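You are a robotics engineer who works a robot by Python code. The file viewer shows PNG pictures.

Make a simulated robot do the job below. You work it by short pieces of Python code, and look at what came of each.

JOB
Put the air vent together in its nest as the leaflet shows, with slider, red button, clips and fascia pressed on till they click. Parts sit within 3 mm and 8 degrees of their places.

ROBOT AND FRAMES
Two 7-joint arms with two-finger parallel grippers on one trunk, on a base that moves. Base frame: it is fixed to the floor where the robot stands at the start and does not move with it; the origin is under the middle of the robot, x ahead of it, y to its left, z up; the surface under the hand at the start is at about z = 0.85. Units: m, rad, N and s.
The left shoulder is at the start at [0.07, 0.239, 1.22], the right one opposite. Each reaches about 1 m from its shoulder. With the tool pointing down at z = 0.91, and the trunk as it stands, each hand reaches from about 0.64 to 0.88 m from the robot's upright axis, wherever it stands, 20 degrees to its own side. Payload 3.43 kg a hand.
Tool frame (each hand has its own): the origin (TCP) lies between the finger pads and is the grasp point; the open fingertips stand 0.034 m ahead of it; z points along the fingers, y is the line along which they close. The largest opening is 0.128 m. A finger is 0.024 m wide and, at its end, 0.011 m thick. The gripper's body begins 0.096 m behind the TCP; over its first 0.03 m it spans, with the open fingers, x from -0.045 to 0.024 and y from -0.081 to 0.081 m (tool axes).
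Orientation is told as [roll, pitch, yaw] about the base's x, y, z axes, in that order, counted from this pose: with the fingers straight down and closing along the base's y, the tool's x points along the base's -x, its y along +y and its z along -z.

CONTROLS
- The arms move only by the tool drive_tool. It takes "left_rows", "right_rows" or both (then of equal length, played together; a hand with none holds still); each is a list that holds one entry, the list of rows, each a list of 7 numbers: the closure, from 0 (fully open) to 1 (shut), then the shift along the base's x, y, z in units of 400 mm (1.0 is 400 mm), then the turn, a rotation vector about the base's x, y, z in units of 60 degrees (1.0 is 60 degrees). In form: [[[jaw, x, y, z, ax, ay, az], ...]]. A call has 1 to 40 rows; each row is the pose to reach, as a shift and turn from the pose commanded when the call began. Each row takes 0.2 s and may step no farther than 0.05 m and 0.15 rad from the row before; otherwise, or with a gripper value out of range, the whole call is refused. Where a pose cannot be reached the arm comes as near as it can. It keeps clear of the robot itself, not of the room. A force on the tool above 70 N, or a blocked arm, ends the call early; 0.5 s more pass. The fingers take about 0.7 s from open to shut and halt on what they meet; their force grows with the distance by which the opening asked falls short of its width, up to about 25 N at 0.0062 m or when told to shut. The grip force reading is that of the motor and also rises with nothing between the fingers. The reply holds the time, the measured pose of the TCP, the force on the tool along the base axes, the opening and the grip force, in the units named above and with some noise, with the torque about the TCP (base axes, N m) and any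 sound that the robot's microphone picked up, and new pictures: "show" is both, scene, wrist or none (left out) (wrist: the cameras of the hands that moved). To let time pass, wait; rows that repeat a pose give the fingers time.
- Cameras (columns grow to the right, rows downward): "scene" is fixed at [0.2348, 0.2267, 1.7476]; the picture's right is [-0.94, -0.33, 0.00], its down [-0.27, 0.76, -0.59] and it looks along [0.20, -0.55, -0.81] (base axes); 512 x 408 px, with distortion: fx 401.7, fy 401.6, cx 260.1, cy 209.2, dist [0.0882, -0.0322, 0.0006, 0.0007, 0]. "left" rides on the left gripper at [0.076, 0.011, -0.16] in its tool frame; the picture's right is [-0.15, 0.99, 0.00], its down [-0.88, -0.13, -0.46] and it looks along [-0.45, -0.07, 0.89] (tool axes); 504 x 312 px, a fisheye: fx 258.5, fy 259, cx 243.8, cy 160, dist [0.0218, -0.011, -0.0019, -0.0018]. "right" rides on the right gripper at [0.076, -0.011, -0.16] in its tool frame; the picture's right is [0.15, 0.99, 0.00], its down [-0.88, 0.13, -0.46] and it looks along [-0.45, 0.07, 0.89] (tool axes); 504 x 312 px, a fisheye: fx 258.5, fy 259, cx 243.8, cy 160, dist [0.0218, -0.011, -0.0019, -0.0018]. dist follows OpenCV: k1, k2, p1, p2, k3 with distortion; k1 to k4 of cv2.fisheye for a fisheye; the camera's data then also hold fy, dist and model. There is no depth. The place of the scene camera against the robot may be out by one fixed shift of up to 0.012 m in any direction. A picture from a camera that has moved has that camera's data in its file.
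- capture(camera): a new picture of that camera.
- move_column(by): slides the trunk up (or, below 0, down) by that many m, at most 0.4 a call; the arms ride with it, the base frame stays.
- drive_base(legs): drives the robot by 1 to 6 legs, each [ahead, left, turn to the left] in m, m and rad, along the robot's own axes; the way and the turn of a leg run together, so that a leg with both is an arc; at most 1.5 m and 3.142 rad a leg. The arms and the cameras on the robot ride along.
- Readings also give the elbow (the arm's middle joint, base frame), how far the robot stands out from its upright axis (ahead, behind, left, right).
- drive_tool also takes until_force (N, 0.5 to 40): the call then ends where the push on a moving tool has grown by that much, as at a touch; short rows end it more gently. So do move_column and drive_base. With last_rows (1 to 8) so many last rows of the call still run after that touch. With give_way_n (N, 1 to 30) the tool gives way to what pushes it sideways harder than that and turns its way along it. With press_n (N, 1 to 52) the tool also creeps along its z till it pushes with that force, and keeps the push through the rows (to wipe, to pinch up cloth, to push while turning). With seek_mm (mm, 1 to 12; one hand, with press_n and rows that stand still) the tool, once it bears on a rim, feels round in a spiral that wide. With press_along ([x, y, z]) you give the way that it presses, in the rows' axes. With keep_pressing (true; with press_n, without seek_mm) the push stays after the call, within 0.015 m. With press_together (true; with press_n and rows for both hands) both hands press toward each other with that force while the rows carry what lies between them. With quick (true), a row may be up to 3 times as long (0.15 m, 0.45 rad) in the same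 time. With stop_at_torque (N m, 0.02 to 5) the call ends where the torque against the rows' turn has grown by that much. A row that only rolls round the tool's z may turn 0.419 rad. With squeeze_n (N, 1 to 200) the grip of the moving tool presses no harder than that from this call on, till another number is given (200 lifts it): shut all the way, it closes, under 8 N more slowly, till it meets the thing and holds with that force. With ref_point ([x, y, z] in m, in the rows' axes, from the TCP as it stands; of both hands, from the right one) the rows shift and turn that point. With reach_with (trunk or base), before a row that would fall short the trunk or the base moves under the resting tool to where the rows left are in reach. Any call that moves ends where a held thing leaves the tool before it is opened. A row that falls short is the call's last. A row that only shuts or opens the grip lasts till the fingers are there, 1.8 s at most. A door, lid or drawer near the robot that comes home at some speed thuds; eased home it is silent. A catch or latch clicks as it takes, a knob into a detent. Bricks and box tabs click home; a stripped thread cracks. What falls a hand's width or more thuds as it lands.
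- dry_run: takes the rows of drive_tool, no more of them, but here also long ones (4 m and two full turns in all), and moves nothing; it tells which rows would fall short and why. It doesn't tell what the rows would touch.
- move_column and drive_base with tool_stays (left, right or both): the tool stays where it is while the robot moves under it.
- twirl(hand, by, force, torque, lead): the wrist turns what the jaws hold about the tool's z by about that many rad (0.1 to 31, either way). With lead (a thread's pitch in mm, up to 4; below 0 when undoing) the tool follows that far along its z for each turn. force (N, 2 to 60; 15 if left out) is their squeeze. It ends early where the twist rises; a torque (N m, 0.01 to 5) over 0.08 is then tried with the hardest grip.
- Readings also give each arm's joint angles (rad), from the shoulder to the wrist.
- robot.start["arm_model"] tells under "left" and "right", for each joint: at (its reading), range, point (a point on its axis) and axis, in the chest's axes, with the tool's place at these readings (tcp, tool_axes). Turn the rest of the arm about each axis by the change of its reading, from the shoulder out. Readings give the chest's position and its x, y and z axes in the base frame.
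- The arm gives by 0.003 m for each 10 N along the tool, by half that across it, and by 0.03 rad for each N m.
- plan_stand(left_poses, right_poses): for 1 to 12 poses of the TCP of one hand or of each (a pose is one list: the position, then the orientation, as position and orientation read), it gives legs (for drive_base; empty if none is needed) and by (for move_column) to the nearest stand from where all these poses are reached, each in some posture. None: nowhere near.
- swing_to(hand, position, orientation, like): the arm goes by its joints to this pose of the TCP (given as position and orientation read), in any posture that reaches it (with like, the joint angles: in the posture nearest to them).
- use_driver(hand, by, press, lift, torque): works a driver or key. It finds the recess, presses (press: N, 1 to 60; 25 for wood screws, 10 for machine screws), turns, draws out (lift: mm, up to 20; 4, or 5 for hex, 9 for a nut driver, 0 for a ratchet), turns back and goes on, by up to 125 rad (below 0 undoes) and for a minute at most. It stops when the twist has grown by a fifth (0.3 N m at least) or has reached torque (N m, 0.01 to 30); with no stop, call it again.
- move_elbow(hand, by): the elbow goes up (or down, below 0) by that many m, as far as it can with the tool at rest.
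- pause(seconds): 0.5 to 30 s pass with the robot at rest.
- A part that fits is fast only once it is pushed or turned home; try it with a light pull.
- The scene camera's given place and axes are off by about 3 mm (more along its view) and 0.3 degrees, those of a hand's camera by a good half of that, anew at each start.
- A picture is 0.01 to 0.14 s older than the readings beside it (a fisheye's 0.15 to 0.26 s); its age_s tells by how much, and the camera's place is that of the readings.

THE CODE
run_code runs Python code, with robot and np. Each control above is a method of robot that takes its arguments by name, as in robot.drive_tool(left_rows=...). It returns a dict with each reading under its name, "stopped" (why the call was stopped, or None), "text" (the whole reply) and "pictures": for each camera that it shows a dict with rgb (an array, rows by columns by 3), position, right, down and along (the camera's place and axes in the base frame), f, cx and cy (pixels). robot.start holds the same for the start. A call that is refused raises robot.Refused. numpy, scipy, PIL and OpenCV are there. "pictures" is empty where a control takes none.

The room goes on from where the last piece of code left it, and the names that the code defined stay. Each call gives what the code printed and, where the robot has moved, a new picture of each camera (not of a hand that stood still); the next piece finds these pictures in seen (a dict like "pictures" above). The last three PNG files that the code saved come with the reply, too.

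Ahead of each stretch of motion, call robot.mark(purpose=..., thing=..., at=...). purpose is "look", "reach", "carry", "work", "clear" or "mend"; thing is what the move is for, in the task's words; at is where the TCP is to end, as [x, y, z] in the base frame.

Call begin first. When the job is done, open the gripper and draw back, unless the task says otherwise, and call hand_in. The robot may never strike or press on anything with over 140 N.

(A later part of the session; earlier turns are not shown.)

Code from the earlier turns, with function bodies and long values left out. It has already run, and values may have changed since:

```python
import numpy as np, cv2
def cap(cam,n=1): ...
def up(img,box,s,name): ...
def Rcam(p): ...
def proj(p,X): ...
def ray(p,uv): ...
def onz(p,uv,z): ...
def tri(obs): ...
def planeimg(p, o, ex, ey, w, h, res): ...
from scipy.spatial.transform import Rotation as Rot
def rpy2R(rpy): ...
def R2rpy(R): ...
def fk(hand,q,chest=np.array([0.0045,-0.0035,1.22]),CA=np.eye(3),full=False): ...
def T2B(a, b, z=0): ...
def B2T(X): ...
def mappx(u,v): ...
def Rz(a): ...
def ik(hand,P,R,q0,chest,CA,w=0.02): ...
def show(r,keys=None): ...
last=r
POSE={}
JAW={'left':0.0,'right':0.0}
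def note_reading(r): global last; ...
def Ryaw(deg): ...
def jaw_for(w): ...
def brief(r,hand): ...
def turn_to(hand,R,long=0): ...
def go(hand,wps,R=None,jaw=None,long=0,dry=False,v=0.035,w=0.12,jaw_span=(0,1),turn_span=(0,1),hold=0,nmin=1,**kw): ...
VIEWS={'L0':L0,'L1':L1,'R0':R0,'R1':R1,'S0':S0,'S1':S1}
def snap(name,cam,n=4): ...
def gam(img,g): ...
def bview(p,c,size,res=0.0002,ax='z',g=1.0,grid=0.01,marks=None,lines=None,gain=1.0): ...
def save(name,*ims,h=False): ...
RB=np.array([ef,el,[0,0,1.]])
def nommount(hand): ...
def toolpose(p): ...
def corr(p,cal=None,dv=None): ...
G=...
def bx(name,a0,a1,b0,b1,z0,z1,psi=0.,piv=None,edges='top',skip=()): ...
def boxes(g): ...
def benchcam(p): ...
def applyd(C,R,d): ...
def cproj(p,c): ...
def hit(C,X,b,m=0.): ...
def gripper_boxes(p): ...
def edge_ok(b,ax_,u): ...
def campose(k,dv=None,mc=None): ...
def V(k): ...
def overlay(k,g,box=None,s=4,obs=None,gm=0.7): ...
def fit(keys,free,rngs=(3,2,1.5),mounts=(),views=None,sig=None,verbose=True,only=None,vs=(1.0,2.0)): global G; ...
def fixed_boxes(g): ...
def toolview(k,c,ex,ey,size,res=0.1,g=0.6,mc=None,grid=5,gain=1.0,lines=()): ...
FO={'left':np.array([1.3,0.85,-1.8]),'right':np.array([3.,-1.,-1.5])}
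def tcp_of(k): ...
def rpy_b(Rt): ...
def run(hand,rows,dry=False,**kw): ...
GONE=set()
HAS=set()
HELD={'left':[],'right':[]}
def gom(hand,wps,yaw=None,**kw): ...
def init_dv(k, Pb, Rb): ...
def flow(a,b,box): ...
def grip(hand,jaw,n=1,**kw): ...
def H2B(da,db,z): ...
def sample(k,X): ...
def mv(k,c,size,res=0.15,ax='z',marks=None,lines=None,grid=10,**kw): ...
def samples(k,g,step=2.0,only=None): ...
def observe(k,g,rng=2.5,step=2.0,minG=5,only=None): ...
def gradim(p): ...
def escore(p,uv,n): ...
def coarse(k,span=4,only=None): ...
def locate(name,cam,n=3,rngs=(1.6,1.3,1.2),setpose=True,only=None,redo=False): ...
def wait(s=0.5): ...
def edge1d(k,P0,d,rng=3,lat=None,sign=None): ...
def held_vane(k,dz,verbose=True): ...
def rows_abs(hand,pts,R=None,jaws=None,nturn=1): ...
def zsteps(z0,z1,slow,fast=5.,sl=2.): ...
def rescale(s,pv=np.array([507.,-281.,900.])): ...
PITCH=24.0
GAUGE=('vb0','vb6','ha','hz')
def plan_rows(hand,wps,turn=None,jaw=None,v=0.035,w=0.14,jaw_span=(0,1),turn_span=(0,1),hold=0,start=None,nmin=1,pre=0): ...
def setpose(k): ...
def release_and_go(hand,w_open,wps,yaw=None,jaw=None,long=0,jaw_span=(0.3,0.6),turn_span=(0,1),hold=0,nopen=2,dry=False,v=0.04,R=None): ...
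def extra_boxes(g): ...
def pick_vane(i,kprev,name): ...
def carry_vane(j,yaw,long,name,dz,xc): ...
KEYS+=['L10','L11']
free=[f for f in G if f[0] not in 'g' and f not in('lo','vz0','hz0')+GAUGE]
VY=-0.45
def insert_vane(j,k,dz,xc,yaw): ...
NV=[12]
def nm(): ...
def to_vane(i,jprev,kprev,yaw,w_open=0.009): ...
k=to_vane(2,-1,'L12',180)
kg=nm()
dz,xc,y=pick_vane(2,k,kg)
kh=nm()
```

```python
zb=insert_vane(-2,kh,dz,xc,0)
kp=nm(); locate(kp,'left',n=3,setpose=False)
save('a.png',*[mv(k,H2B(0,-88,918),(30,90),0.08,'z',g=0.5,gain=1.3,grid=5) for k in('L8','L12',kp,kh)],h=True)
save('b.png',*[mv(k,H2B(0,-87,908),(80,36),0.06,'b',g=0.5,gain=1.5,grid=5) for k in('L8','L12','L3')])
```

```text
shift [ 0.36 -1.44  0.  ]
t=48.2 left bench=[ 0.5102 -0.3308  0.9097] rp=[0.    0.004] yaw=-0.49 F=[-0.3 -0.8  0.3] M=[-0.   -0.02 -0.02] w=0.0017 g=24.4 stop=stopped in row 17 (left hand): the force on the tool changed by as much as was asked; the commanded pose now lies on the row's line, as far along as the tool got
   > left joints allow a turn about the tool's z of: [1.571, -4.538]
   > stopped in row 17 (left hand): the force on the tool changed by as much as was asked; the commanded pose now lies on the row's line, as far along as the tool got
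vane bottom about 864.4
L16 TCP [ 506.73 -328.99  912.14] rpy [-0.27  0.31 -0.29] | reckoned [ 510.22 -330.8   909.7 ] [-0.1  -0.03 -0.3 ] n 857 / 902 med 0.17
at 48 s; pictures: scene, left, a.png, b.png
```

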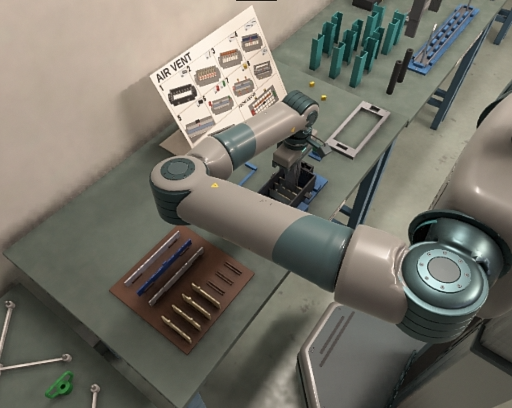

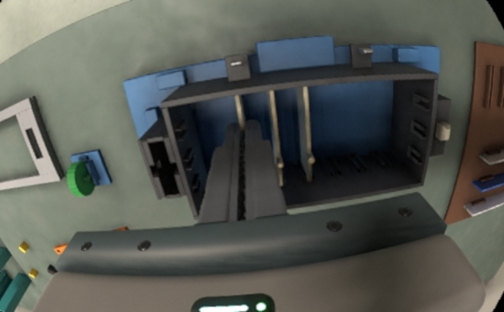

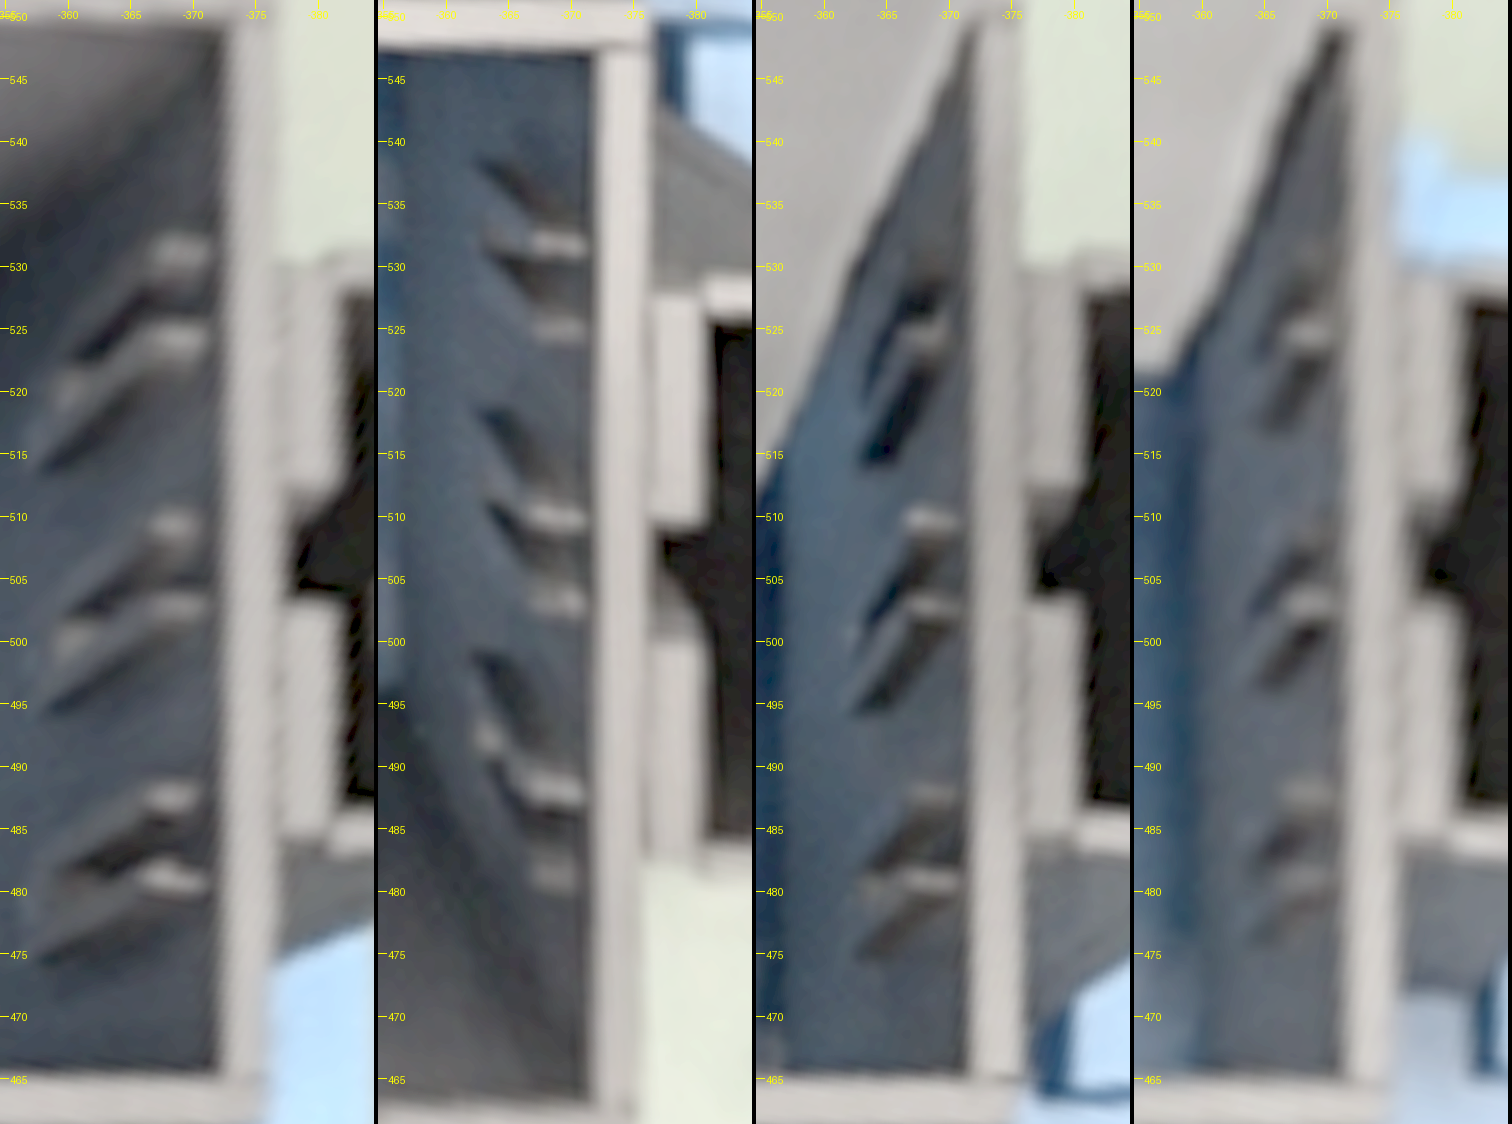

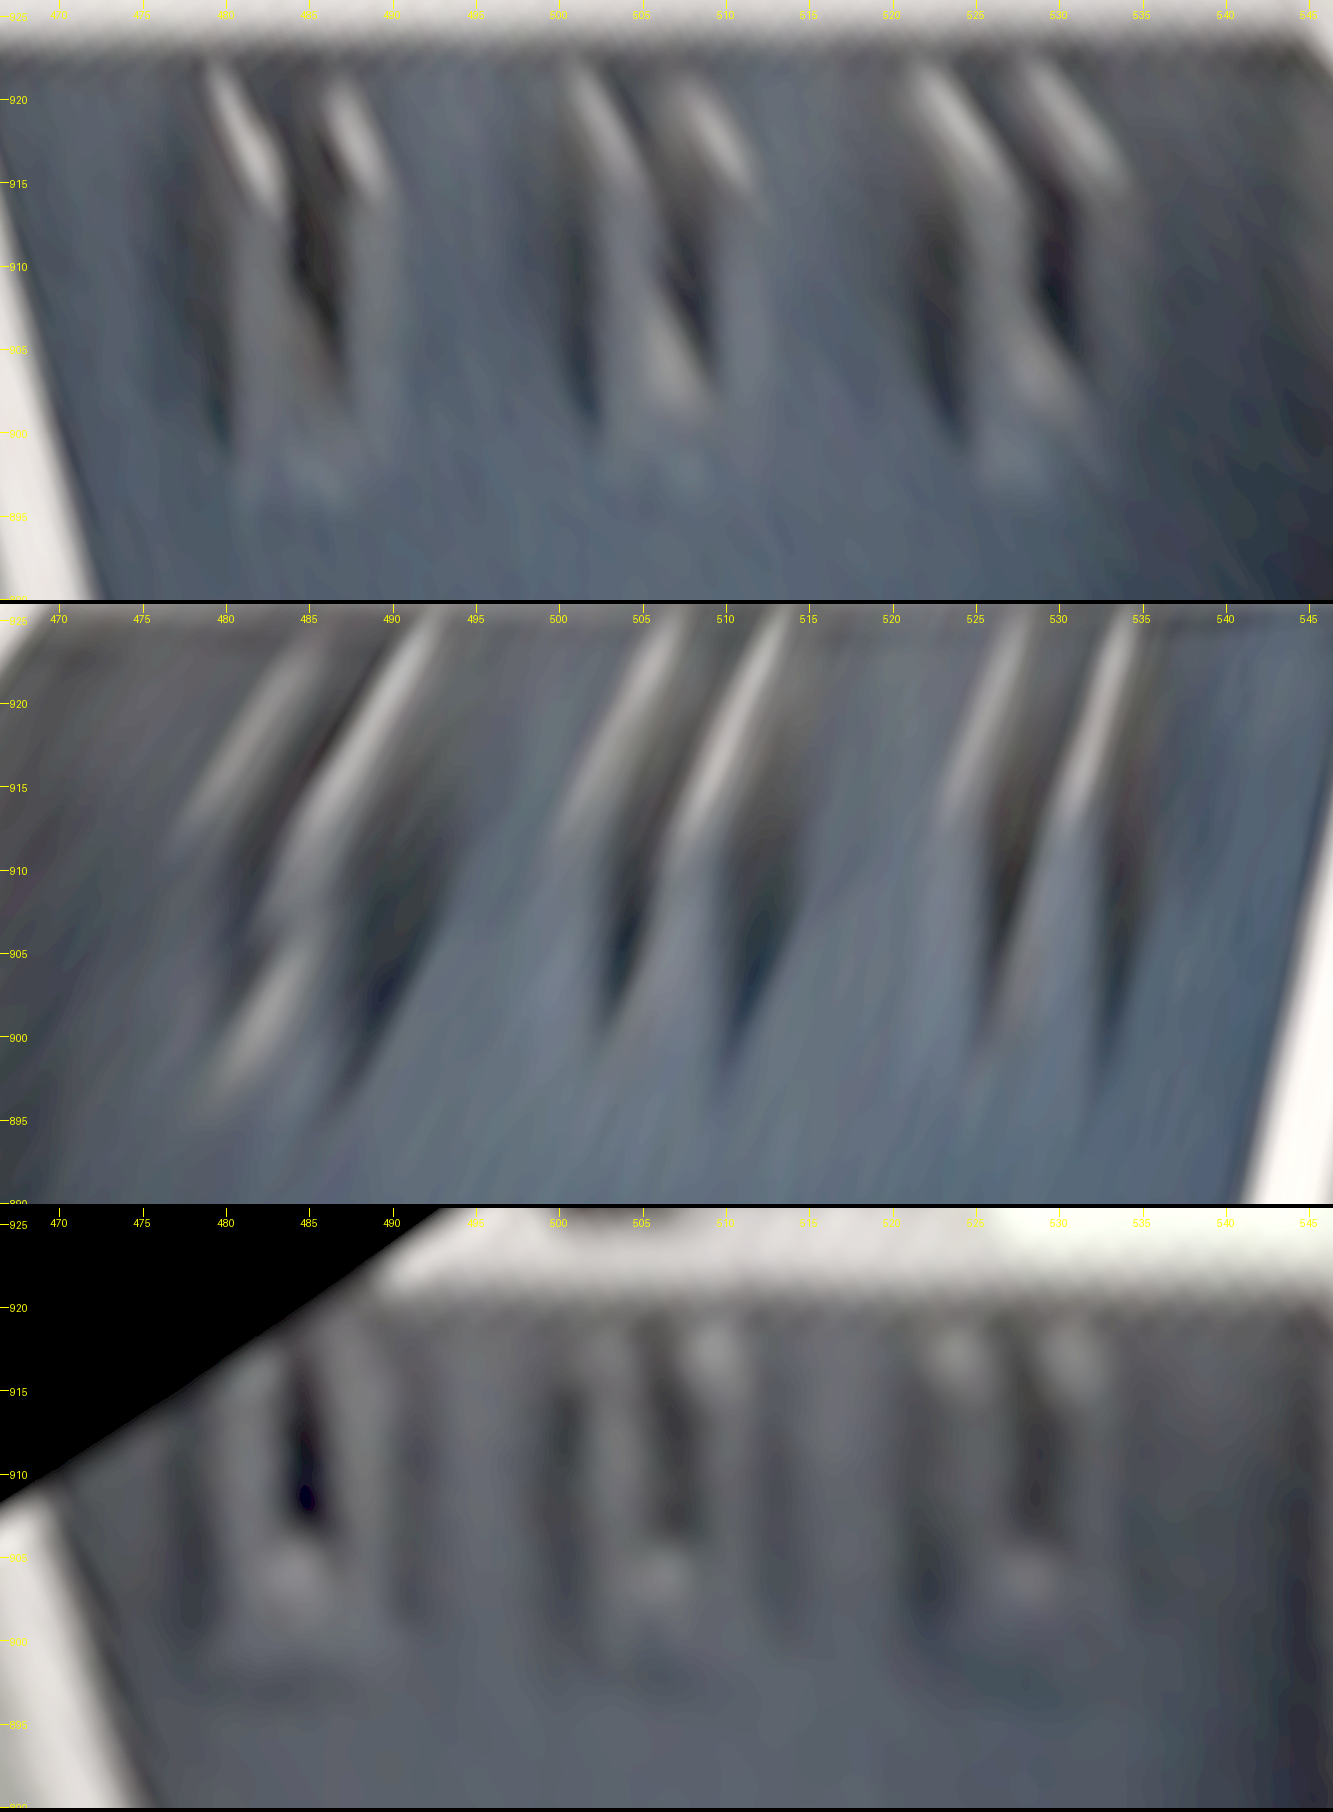

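```python
def to_vane(i,jprev,kprev,yaw,w_open=0.009,zg=904.,inward=0.):
    setpose(kprev); X=B2T(POSE['left'][0])*1000
    tgt=np.array([G[f'va{i}'],G[f'vb{i}'],zg]); aim=tgt+[0,1.2,0]
    robot.mark(purpose='reach',thing='next vane',at=list(T2B(*tgt)/1000))
    mid=X*0.7+aim*0.3; mid[2]=978; mid2=X*0.18+aim*0.82; mid2[2]=970
    j=jaw_for(w_open); JAW['left']=j; sh=np.array([0,inward,0.])
    rows=plan_rows('left',[T2B(*x)/1000 for x in [X+sh+[0,0,20],X+sh+[0,0,42],X+[0,8,60],mid,mid2,aim+[0,-2,40],aim+[0,0,22],aim]],turn_to('left',Ryaw(yaw+G['tpsi'])),jaw_for(0.014),0.04,0.14,(0.3,0.6),(0.2,0.8),start=POSE['left'][0]+T2B(*sh)/1000)
    d=T2B(*sh)/400
    rows=[[j,0,0,0,0,0,0]]*2+rows
    rows=[[r_[0]]+[float(c) for c in np.array(r_[1:4])+d]+r_[4:] for r_ in rows]
    run('left',rows)
    HELD['left']=[]; HAS.add(f'p{jprev}')
    k=nm(); locate(k,'left',n=2,setpose=False); return k
def carry_vane(j,yaw,long,name,dz,xc):
    X=B2T(POSE['left'][0])*1000; sg=-1 if abs(yaw)<90 else 1
    tgt=H2B(-sg*xc,j*PITCH-1.0,G['hz']+5+30+dz)
    robot.mark(purpose='carry',thing='vane',at=list(T2B(tgt[0],tgt[1],G['pz']+dz)/1000))
    e=dz-18
    wps=[X+[0,0,26],X+[2,-8,58],X*0.6+tgt*0.4,X*0.15+tgt*0.85,tgt]; wps[2][2]=991+e; wps[3][2]=988+e
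    gom('left',wps,yaw=yaw+G['hpsi'],long=long,hold=3,turn_span=(0.16,0.93) if long else (0.15,0.8),v=0.04)
    locate(name,'left',n=3)
    return held_vane(name,dz)
k=to_vane(3,-2,kp,0,zg=908.)
kg=nm(); dz,xc,y=pick_vane(3,k,kg)
assert 0.001<last['left_width']<0.004
kh=nm(); res_=carry_vane(-3,0,0,kh,dz,xc)
print(H2B(0,-3*PITCH,0),dz)
save('a.png',overlay(kh,G,(100,20,480,230),4.5))
```

```text
t=52.5 left bench=[0.4925 0.0481 0.9059] rp=[0.004 0.001] yaw=-0.38 F=[ 0.3 -0.9  0.4] M=[-0.01 -0.01  0.  ] w=0.0138 g=0.0 stop=None
   > left joints allow a turn about the tool's z of: [0.873, -5.061]
L17 TCP [488.82  48.19 908.32] rpy [ 0.14  0.15 -0.51] | reckoned [488.8   49.12 908.  ] [-0.    0.   -0.33] n 734 / 786 med 0.17
centring [-0.01 -0.27  0.  ]
t=53.5 left bench=[0.4926 0.0476 0.9061] rp=[0.005 0.003] yaw=-0.38 F=[ 0.4  0.5 -0.1] M=[0.06 0.03 0.01] w=0.002 g=25.2 stop=None
   > left_mean force: [0.01, 0.8, -0.15]
   > right_mean force: [0.1, -0.02, -0.02]
   > left joints allow a turn about the tool's z of: [0.873, -5.061]
L18 TCP [488.87  47.56 908.78] rpy [ 0.28  0.22 -0.44] | reckoned [488.82  48.19 908.  ] [-0.    0.   -0.33] n 695 / 726 med 0.15
L18 vane in hand: x -0.10 y -0.57 [-0.55 -0.57 -0.58 -0.59 -0.58] top centre [488.88  47.1  886.06] bottom centre [488.76  47.24 856.06]
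t=57.5 left bench=[ 0.5074 -0.3553  0.9745] rp=[-0.003 -0.003] yaw=-0.55 F=[ 0.1  0.1 -0.3] M=[-0.   -0.02 -0.01] w=0.002 g=24.9 stop=None
   > left_mean force: [0.3, 0.18, -0.23]
   > right_mean force: [-0.21, 0.02, 0.07]
   > left joints allow a turn about the tool's z of: [1.571, -4.363]
L19 TCP [ 506.36 -353.61  977.57] rpy [-0.3  -0.22 -0.41] | reckoned [ 506.35 -354.45  977.99] [ 0.   0.  -0.3] n 987 / 1022 med 0.16
L19 vane in hand: x -0.15 y -0.45 [-0.46 -0.39 -0.44 -0.48 -0.48] top centre [ 506.58 -354.18  954.85] bottom centre [ 506.7  -354.34  924.85]
[ 506.44806957 -353.45203017    0.        ] 22.72246082905224
at 58 s; pictures: scene, left, a.png
```

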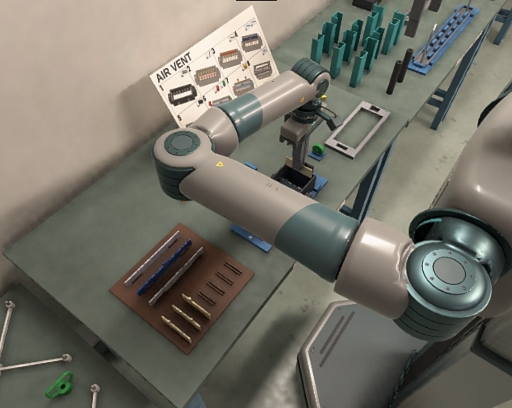

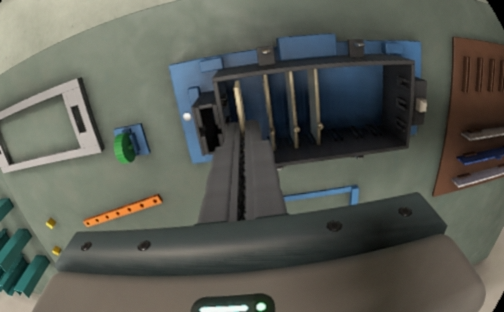

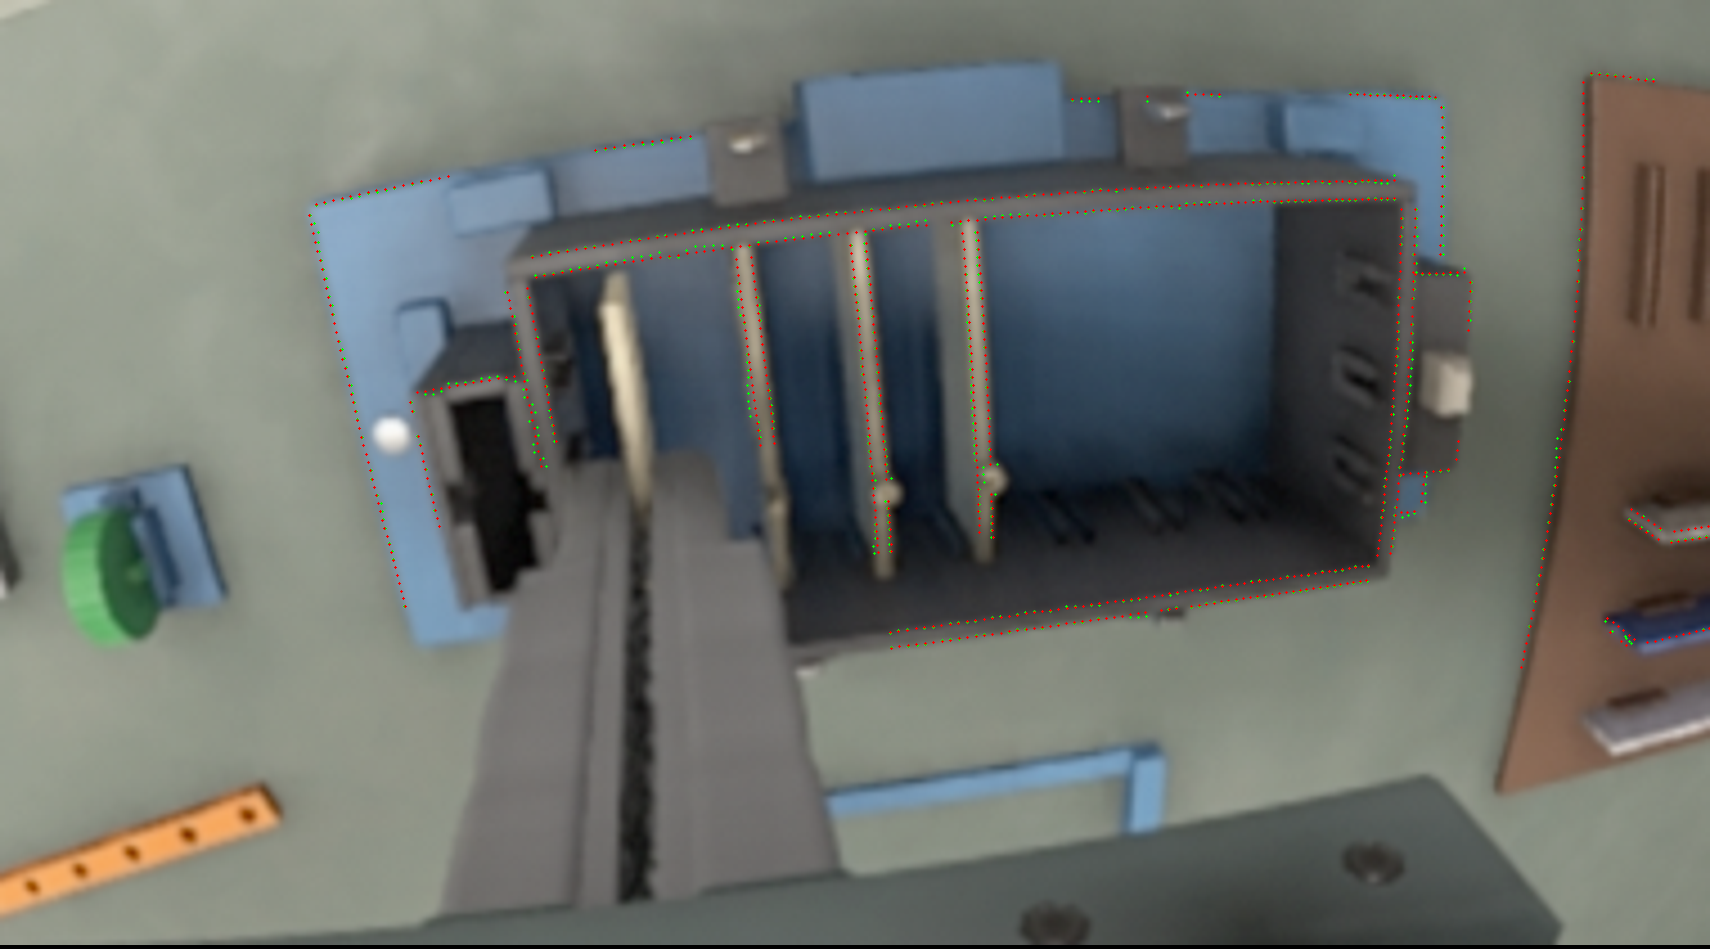

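```python
def insert_vane(j,k,dz,xc,yaw,bias=0.):
    X,Rt=tcp_of(k); setpose(k)
    bot=X+Rt@np.array([xc,VY,dz+30]); d=H2B(0,j*PITCH+bias,0)-bot; d[2]=0; print('shift',d.round(2))
    xy=X+d; b0=dz+30
    zend=864.0+b0-1.0
    zs=zsteps(X[2]-1.5,zend,[(G['hz']+b0+1.5,G['hz']+b0-1.5),((900 if abs(j)==3 else 894)+b0,890+b0),(zend+4,0)],sl=2.5)
    if zs[-2]-zs[-1]<0.7: zs.pop(-2)
    pts=[(xy[0],xy[1],X[2]-1.5)]+[(xy[0],xy[1],z) for z in zs]
    R=Rot.from_rotvec([0,0,np.radians(((yaw+G['hpsi'])-rpy_b(RB@POSE['left'][1])[2]+180)%360-180)]).as_matrix()@POSE['left'][1]
    r=run('left',rows_abs('left',pts,R),until_force=3)
    POSE['left']=(T2B(xy[0],xy[1],B2T(np.array(r['left_position']))[2]*1000+2.6)/1000,POSE['left'][1])
    z=B2T(np.array(r['left_position']))[2]*1000+2.6
    print('vane bottom about',round(z-b0,1))
    return z-b0
zb=insert_vane(-3,kh,dz,xc,0,bias=0.25)
kp=nm(); locate(kp,'left',n=3,setpose=False)
save('a.png',overlay(kp,G,(100,20,480,230),4.5))
```

```text
shift [-0.2   1.13  0.  ]
t=61.5 left bench=[ 0.5086 -0.352   0.9146] rp=[-0.003 -0.001] yaw=-0.55 F=[-0.1  0.2  0.2] M=[-0.03  0.01  0.04] w=0.002 g=24.7 stop=None
   > left joints allow a turn about the tool's z of: [1.571, -4.538]
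vane bottom about 864.5
L20 TCP [ 506.46 -353.    916.88] rpy [-0.01 -0.03 -0.35] | reckoned [ 506.16 -352.47  917.2 ] [-0.09 -0.07 -0.3 ] n 883 / 931 med 0.18
at 62 s; pictures: scene, left, a.png
```

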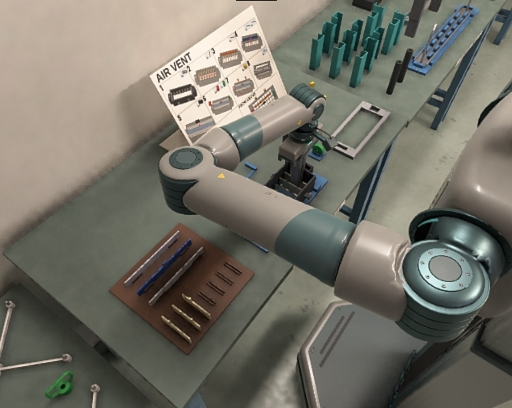

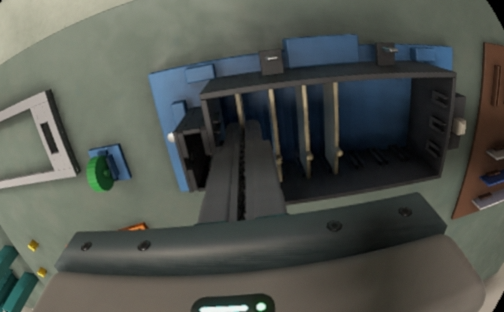

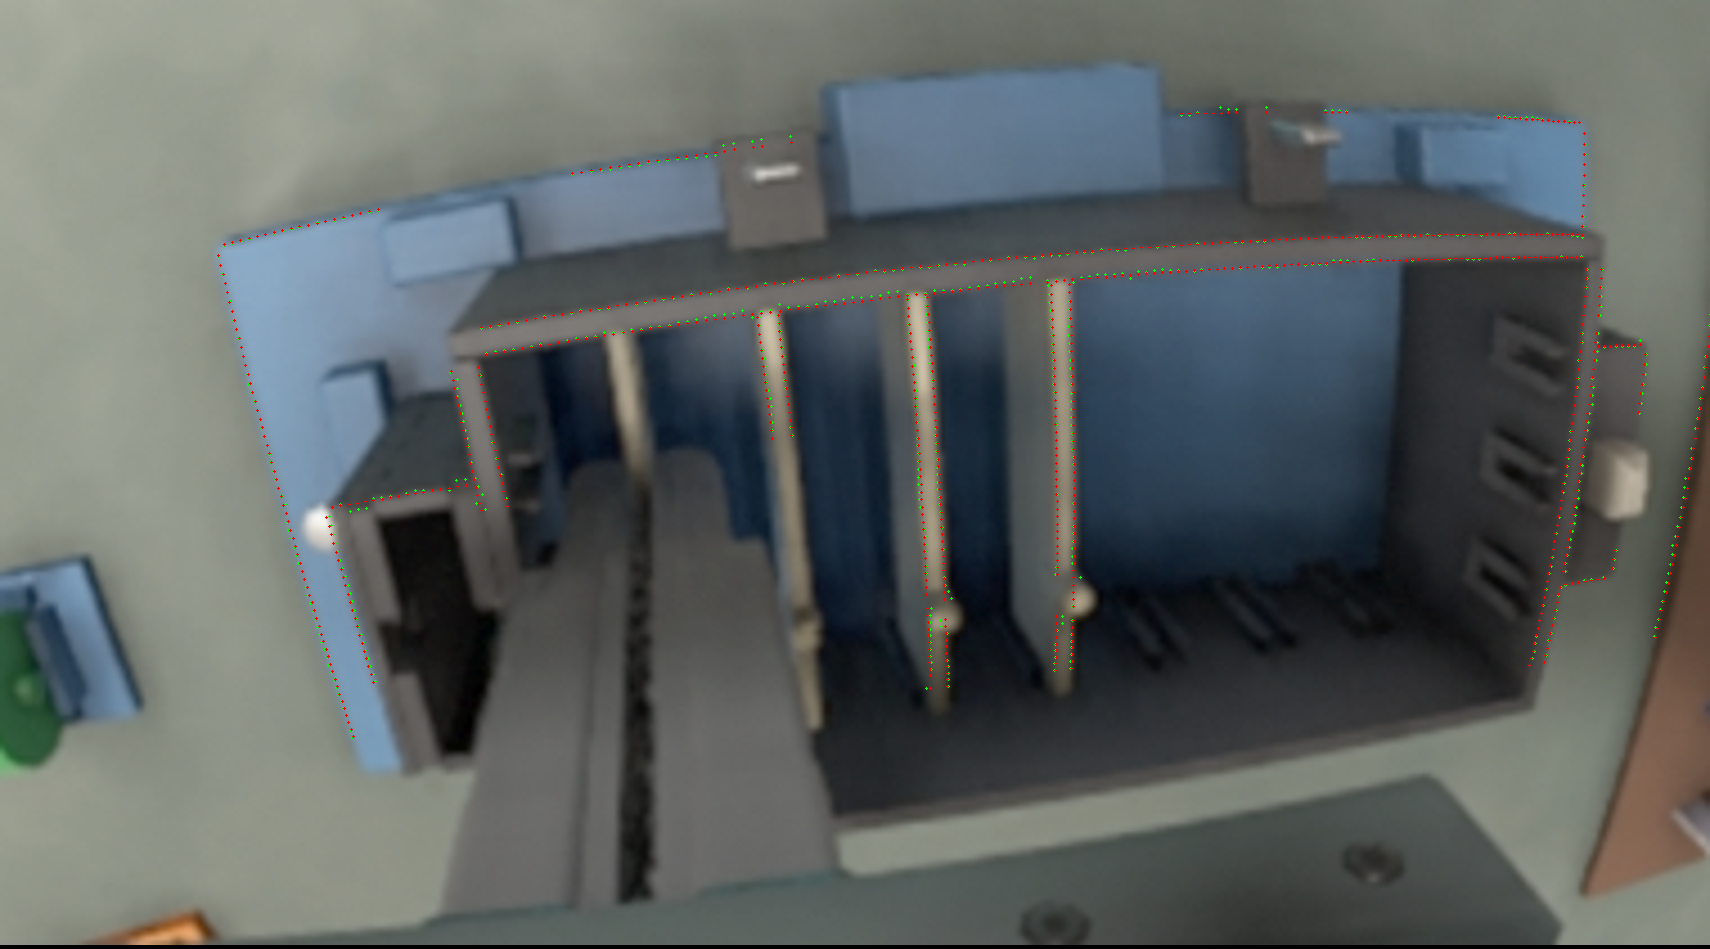

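```python
k=to_vane(4,-3,kp,0,w_open=0.0053,inward=0.7)
kg=nm(); dz,xc,y=pick_vane(4,k,kg)
assert 0.001<last['left_width']<0.004
kh=nm(); res_=carry_vane(1,0,0,kh,dz,xc)
print(H2B(0,1*PITCH,0),dz)
save('a.png',overlay(kh,G,(40,20,420,230),4.5))
```

```text
t=66.2 left bench=[0.4909 0.0806 0.9009] rp=[-0.005  0.002] yaw=-0.38 F=[0.  0.2 0.3] M=[-0.01  0.04  0.04] w=0.0137 g=0.0 stop=None
   > left joints allow a turn about the tool's z of: [0.873, -5.061]
L21 TCP [488.86  82.05 903.13] rpy [-0.36  0.08 -0.37] | reckoned [488.94  81.15 904.  ] [ 0.    0.   -0.33] n 540 / 617 med 0.17
centring [ 0.08 -2.1   0.  ]
t=67.2 left bench=[0.4909 0.0785 0.9019] rp=[0.002 0.001] yaw=-0.32 F=[0.2 4.5 2.6] M=[ 0.21 -0.02 -0.02] w=0.002 g=25.1 stop=None
   > left_mean force: [1.9, 4.0, 2.0]
   > right_mean force: [0.07, 0.18, 0.1]
   > left joints allow a turn about the tool's z of: [0.873, -5.061]
L22 TCP [488.27  79.6  903.85] rpy [ 0.09  0.03 -0.31] | reckoned [488.94  79.95 904.  ] [ 0.    0.   -0.33] n 495 / 545 med 0.17
L22 vane in hand: x -0.50 y -0.53 [-0.51 -0.48 -0.55 -0.6  -0.54] top centre [488.76  79.09 886.06] bottom centre [488.74  79.14 856.06]
t=71.0 left bench=[ 0.5109 -0.2595  0.9701] rp=[0.    0.001] yaw=-0.32 F=[ 0.3 -0.   0.9] M=[-0.    0.01 -0.02] w=0.002 g=25.1 stop=None
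   > left_mean force: [-0.11, -0.08, -0.33]
   > right_mean force: [0.09, -0.09, 0.35]
   > left joints allow a turn about the tool's z of: [1.571, -4.363]
L23 TCP [ 507.51 -260.21  972.43] rpy [ 0.    0.2  -0.34] | reckoned [ 510.9  -259.55  970.1 ] [ 0.   0.  -0.3] n 1197 / 1211 med 0.18
L23 vane in hand: x -0.55 y -0.46 [-0.45 -0.43 -0.49 -0.53 -0.39] top centre [ 507.99 -260.67  954.64] bottom centre [ 507.89 -260.66  924.65]
[ 506.94869509 -257.45333552    0.        ] 17.78586943260757
at 71 s; pictures: scene, left, a.png
```

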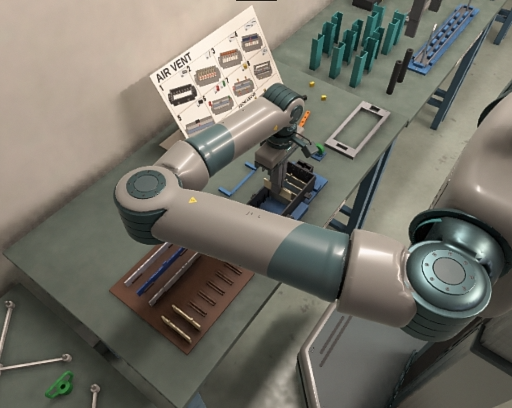

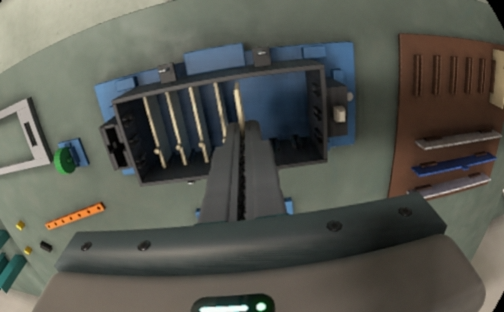

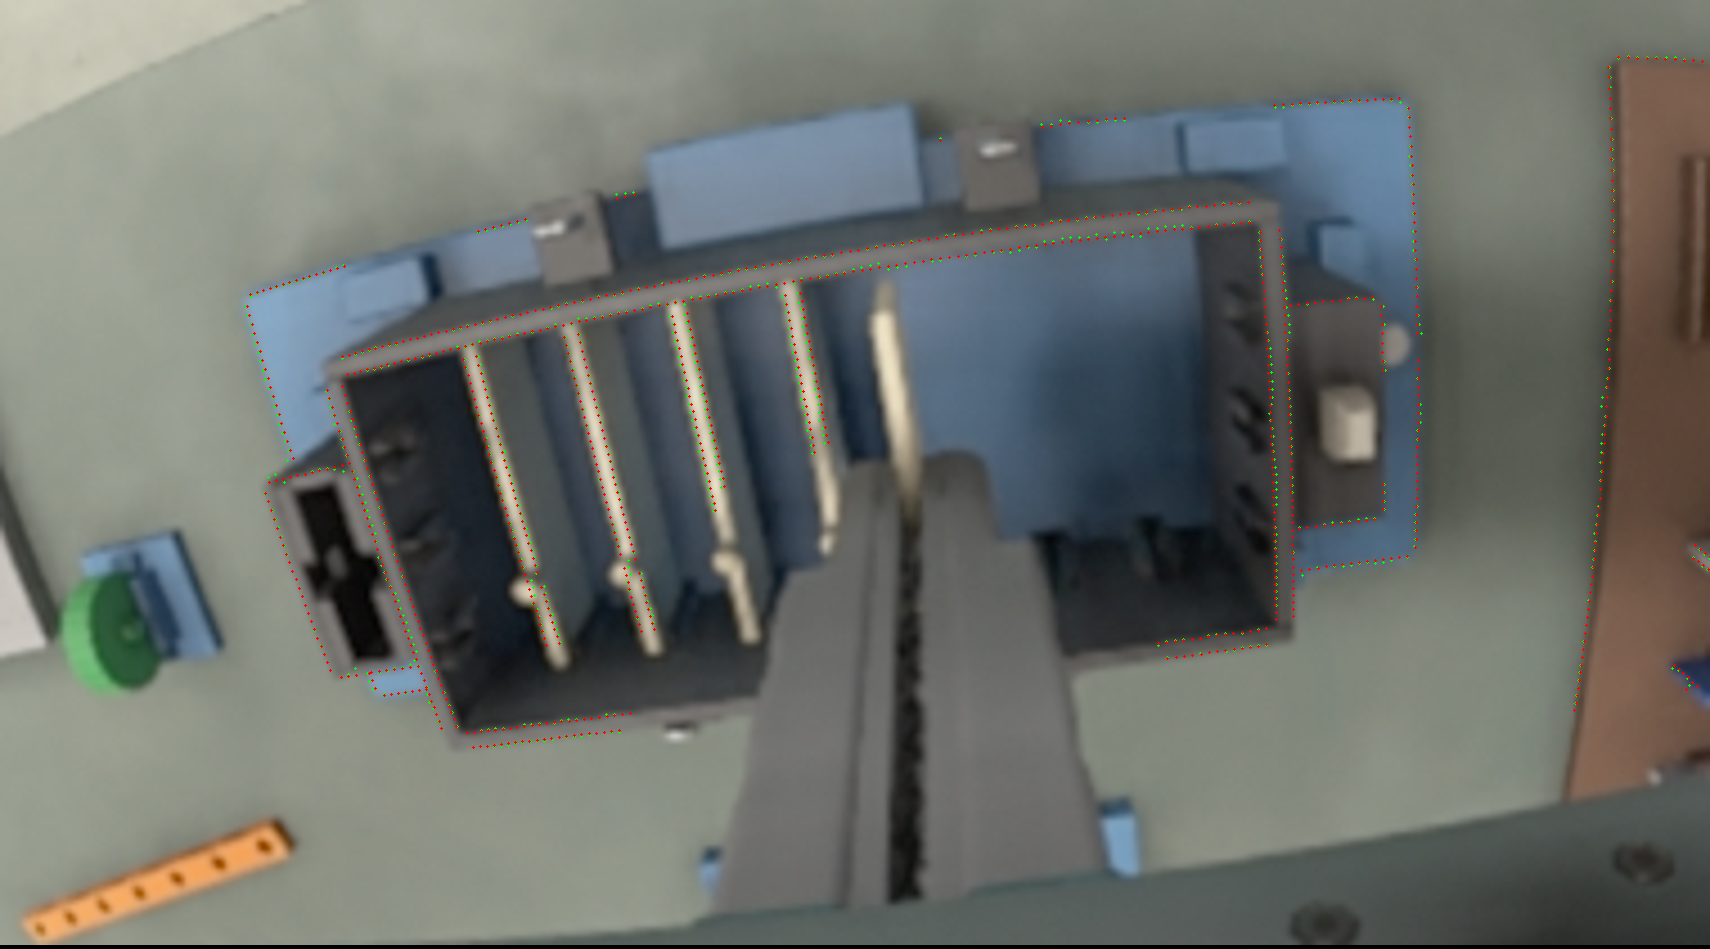

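```python
FO['left'][1]=0.4; VY=0.0
zb=insert_vane(1,kh,dz,xc,0)
kp=nm(); locate(kp,'left',n=2,setpose=False)
assert tcp_of(kp)[0][2]-dz-30<865.5
def pick_vane(i,kprev,name):
    X,Rt=tcp_of(kprev)
    # lateral place of the vane straight from the picture
    s=np.arange(-5,5.01,0.1); ex,ey,ez=Rt.T; top=X+ez*(X[2]-G['vz'])
    pr=np.mean([sample(kprev,top+ex*x+s[:,None]*ey) for x in np.arange(25,39,1.5)],0); pr=pr[:,0]+pr[:,1]; lo=pr.min(); w_=np.clip(pr-(lo+0.7*(pr.max()-lo)),0,None)
    y=(w_*s).sum()/w_.sum(); d=ey*y; d[0]=0; d[2]=0; print('centring',d.round(2),'model',round(G[f'vb{i}']-X[1],2))
    if np.linalg.norm(d)<0.5: d*=0
    row=[1.0]+[float(c) for c in T2B(*d)/400]+[0,0,0]
    r=run('left',[[JAW['left']]+row[1:],row,row,row] if d.any() else [row]*3)
    GONE.add(f'v{i}'); HELD['left']=[(-43,43,-3,3,8,50)]
    locate(name,'left',n=3)
    dz=tcp_of(name)[0][2]-G['vz']; xc,y,_=held_vane(name,dz)
    return dz,xc,y
def to_vane(i,jprev,kprev,yaw,w_open=0.009,zg=904.,inward=0.):
    setpose(kprev); X=B2T(POSE['left'][0])*1000
    tgt=np.array([G[f'va{i}'],G[f'vb{i}'],zg]); aim=tgt+[0,0.5,0]
    robot.mark(purpose='reach',thing='next vane',at=list(T2B(*tgt)/1000))
    mid=X*0.7+aim*0.3; mid[2]=978; mid2=X*0.18+aim*0.82; mid2[2]=970
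    j=jaw_for(w_open); JAW['left']=j; sh=np.array([0,inward,0.])
    rows=plan_rows('left',[T2B(*x)/1000 for x in [X+sh+[0,0,20],X+sh+[0,0,42],X+[0,5,62],mid,mid2,aim+[0,-2,40],aim+[0,0,22],aim]],turn_to('left',Ryaw(yaw+G['tpsi'])),jaw_for(0.014),0.04,0.14,(0.3,0.6),(0.2,0.8),start=POSE['left'][0]+T2B(*sh)/1000)
    d=T2B(*sh)/400
    rows=[[j,0,0,0,0,0,0]]*2+rows
    rows=[[r_[0]]+[float(c) for c in np.array(r_[1:4])+d]+r_[4:] for r_ in rows]
    run('left',rows)
    HELD['left']=[]; HAS.add(f'p{jprev}')
    k=nm(); locate(k,'left',n=2,setpose=False); return k
def carry_vane(j,yaw,long,name,dz,xc):
    X=B2T(POSE['left'][0])*1000; sg=-1 if abs(yaw)<90 else 1
    tgt=H2B(-sg*xc,j*PITCH-0.4,G['hz']+5+30+dz)
    robot.mark(purpose='carry',thing='vane',at=list(T2B(tgt[0],tgt[1],G['pz']+dz)/1000))
    e=dz-18
    wps=[X+[0,0,26],X+[2,-8,58],X*0.6+tgt*0.4,X*0.12+tgt*0.88,tgt]; wps[2][2]=991+e; wps[3][2]=989+e
    gom('left',wps,yaw=yaw+G['hpsi'],long=long,hold=3,turn_span=(0.16,0.86) if long else (0.15,0.8),v=0.04)
    locate(name,'left',n=3)
    return held_vane(name,dz)
k=to_vane(6,1,kp,0,zg=908.)
kg=nm(); dz,xc,y=pick_vane(6,k,kg)
assert 0.001<last['left_width']<0.004
save('b.png',overlay(kg,G,(0,20,480,230),3.5))
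kh=nm(); res_=carry_vane(3,0,0,kh,dz,xc)
print(H2B(0,3*PITCH,0),dz)
save('a.png',overlay(kh,G,(20,20,400,230),4.5))
```

```text
shift [-0.89  3.2   0.  ]
t=73.8 left bench=[ 0.5089 -0.2573  0.9352] rp=[0.    0.001] yaw=-0.32 F=[ 0.3 -0.4  0.8] M=[0.01 0.02 0.02] w=0.002 g=24.6 stop=stopped in row 12 (left hand): the force on the tool changed by as much as was asked; the commanded pose now lies on the row's line, as far along as the tool got
   > left joints allow a turn about the tool's z of: [1.571, -4.538]
   > stopped in row 12 (left hand): the force on the tool changed by as much as was asked; the commanded pose now lies on the row's line, as far along as the tool got
vane bottom about 890.0
L24 TCP [ 506.56 -257.06  935.78] rpy [-0.09  0.32 -0.29] | reckoned [ 506.62 -257.45  937.8 ] [ 0.    0.06 -0.3 ] n 1269 / 1298 med 0.2
Traceback (most recent call last):
  File "code39", line 5, in <module>
    assert tcp_of(kp)[0][2]-dz-30<865.5
           ^^^^^^^^^^^^^^^^^^^^^^^^^^^^
AssertionError
at 74 s; pictures: scene, left
```

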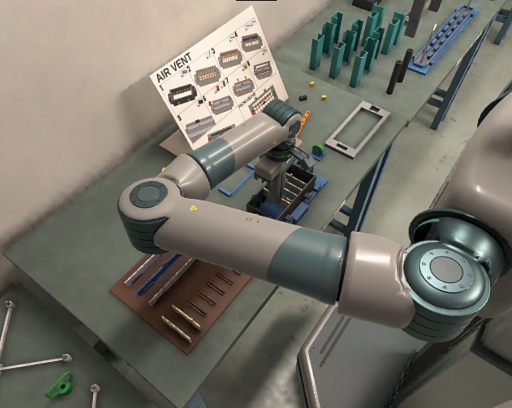

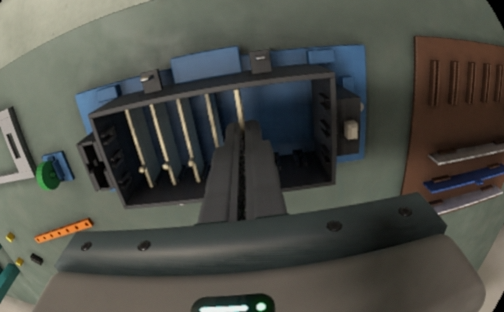

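```python
def ridge(k,P0,d,along,rng=3.5):
    s=np.arange(-rng,rng+.01,0.1); pr=np.mean([sample(k,np.array(P0)+a_+s[:,None]*np.array(d)) for a_ in along],0); pr=pr[:,0]+pr[:,1]-pr[:,2]
    lo=pr.min(); w_=np.clip(pr-(lo+0.65*(pr.max()-lo)),0,None); return (w_*s).sum()/w_.sum()
for k_ in('L19','L20','L23','L24'):
    print(k_,[ (j,[round(ridge(k_,H2B(a_,j*24,G['pz']),(0,1,0),[np.array([t,0,0]) for t in(-4,-2,0,2,4)]),2) for a_ in(-26,0)]) for j in(-3,-2,-1,0) if f'p{j}' in VIEWS[k_]['has']])
X,Rt=tcp_of('L24'); print(ridge('L24',X+Rt[:,2]*dz+Rt[:,0]*28,Rt[:,1],[Rt[:,0]*t for t in(-4,-2,0,2,4)]))
ln=[(H2B(39,i*24,890),H2B(39,i*24,896)) for i in range(-3,4)]
save('a.png',*[mv(k,H2B(39,0,880),(200,45),0.12,'a',lines=ln,g=0.5,gain=1.5) for k in('L8','L19','L24')],
  mv('L12',H2B(-39,0,880),(200,45),0.12,'a',lines=[(H2B(-39,i*24,890),H2B(-39,i*24,896)) for i in range(-3,4)],g=0.5,gain=1.5))
save('b.png',*[toolview(k,(25,0,16),(0,1,0),(-1,0,0),(30,50),0.08,g=0.8,grid=2) for k in('L22','L23','L24')],h=True)
```

```text
L19 [(-2, [np.float64(-0.32), np.float64(-0.3)]), (-1, [np.float64(-0.3), np.float64(-0.25)]), (0, [np.float64(-0.41), np.float64(-0.51)])]
L20 [(-2, [np.float64(0.02), np.float64(0.07)]), (-1, [np.float64(-0.14), np.float64(-0.27)]), (0, [np.float64(-0.42), np.float64(-0.31)])]
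L23 [(-3, [np.float64(0.27), np.float64(0.34)]), (-2, [np.float64(0.14), np.float64(0.16)]), (-1, [np.float64(-0.5), np.float64(-0.41)]), (0, [np.float64(-0.61), np.float64(-0.44)])]
L24 [(-3, [np.float64(0.23), np.float64(0.34)]), (-2, [np.float64(0.14), np.float64(0.08)]), (-1, [np.float64(-0.44), np.float64(-0.43)]), (0, [np.float64(-0.62), np.float64(-0.61)])]
0.03858062614552183
at 74 s; pictures: a.png, b.png
```

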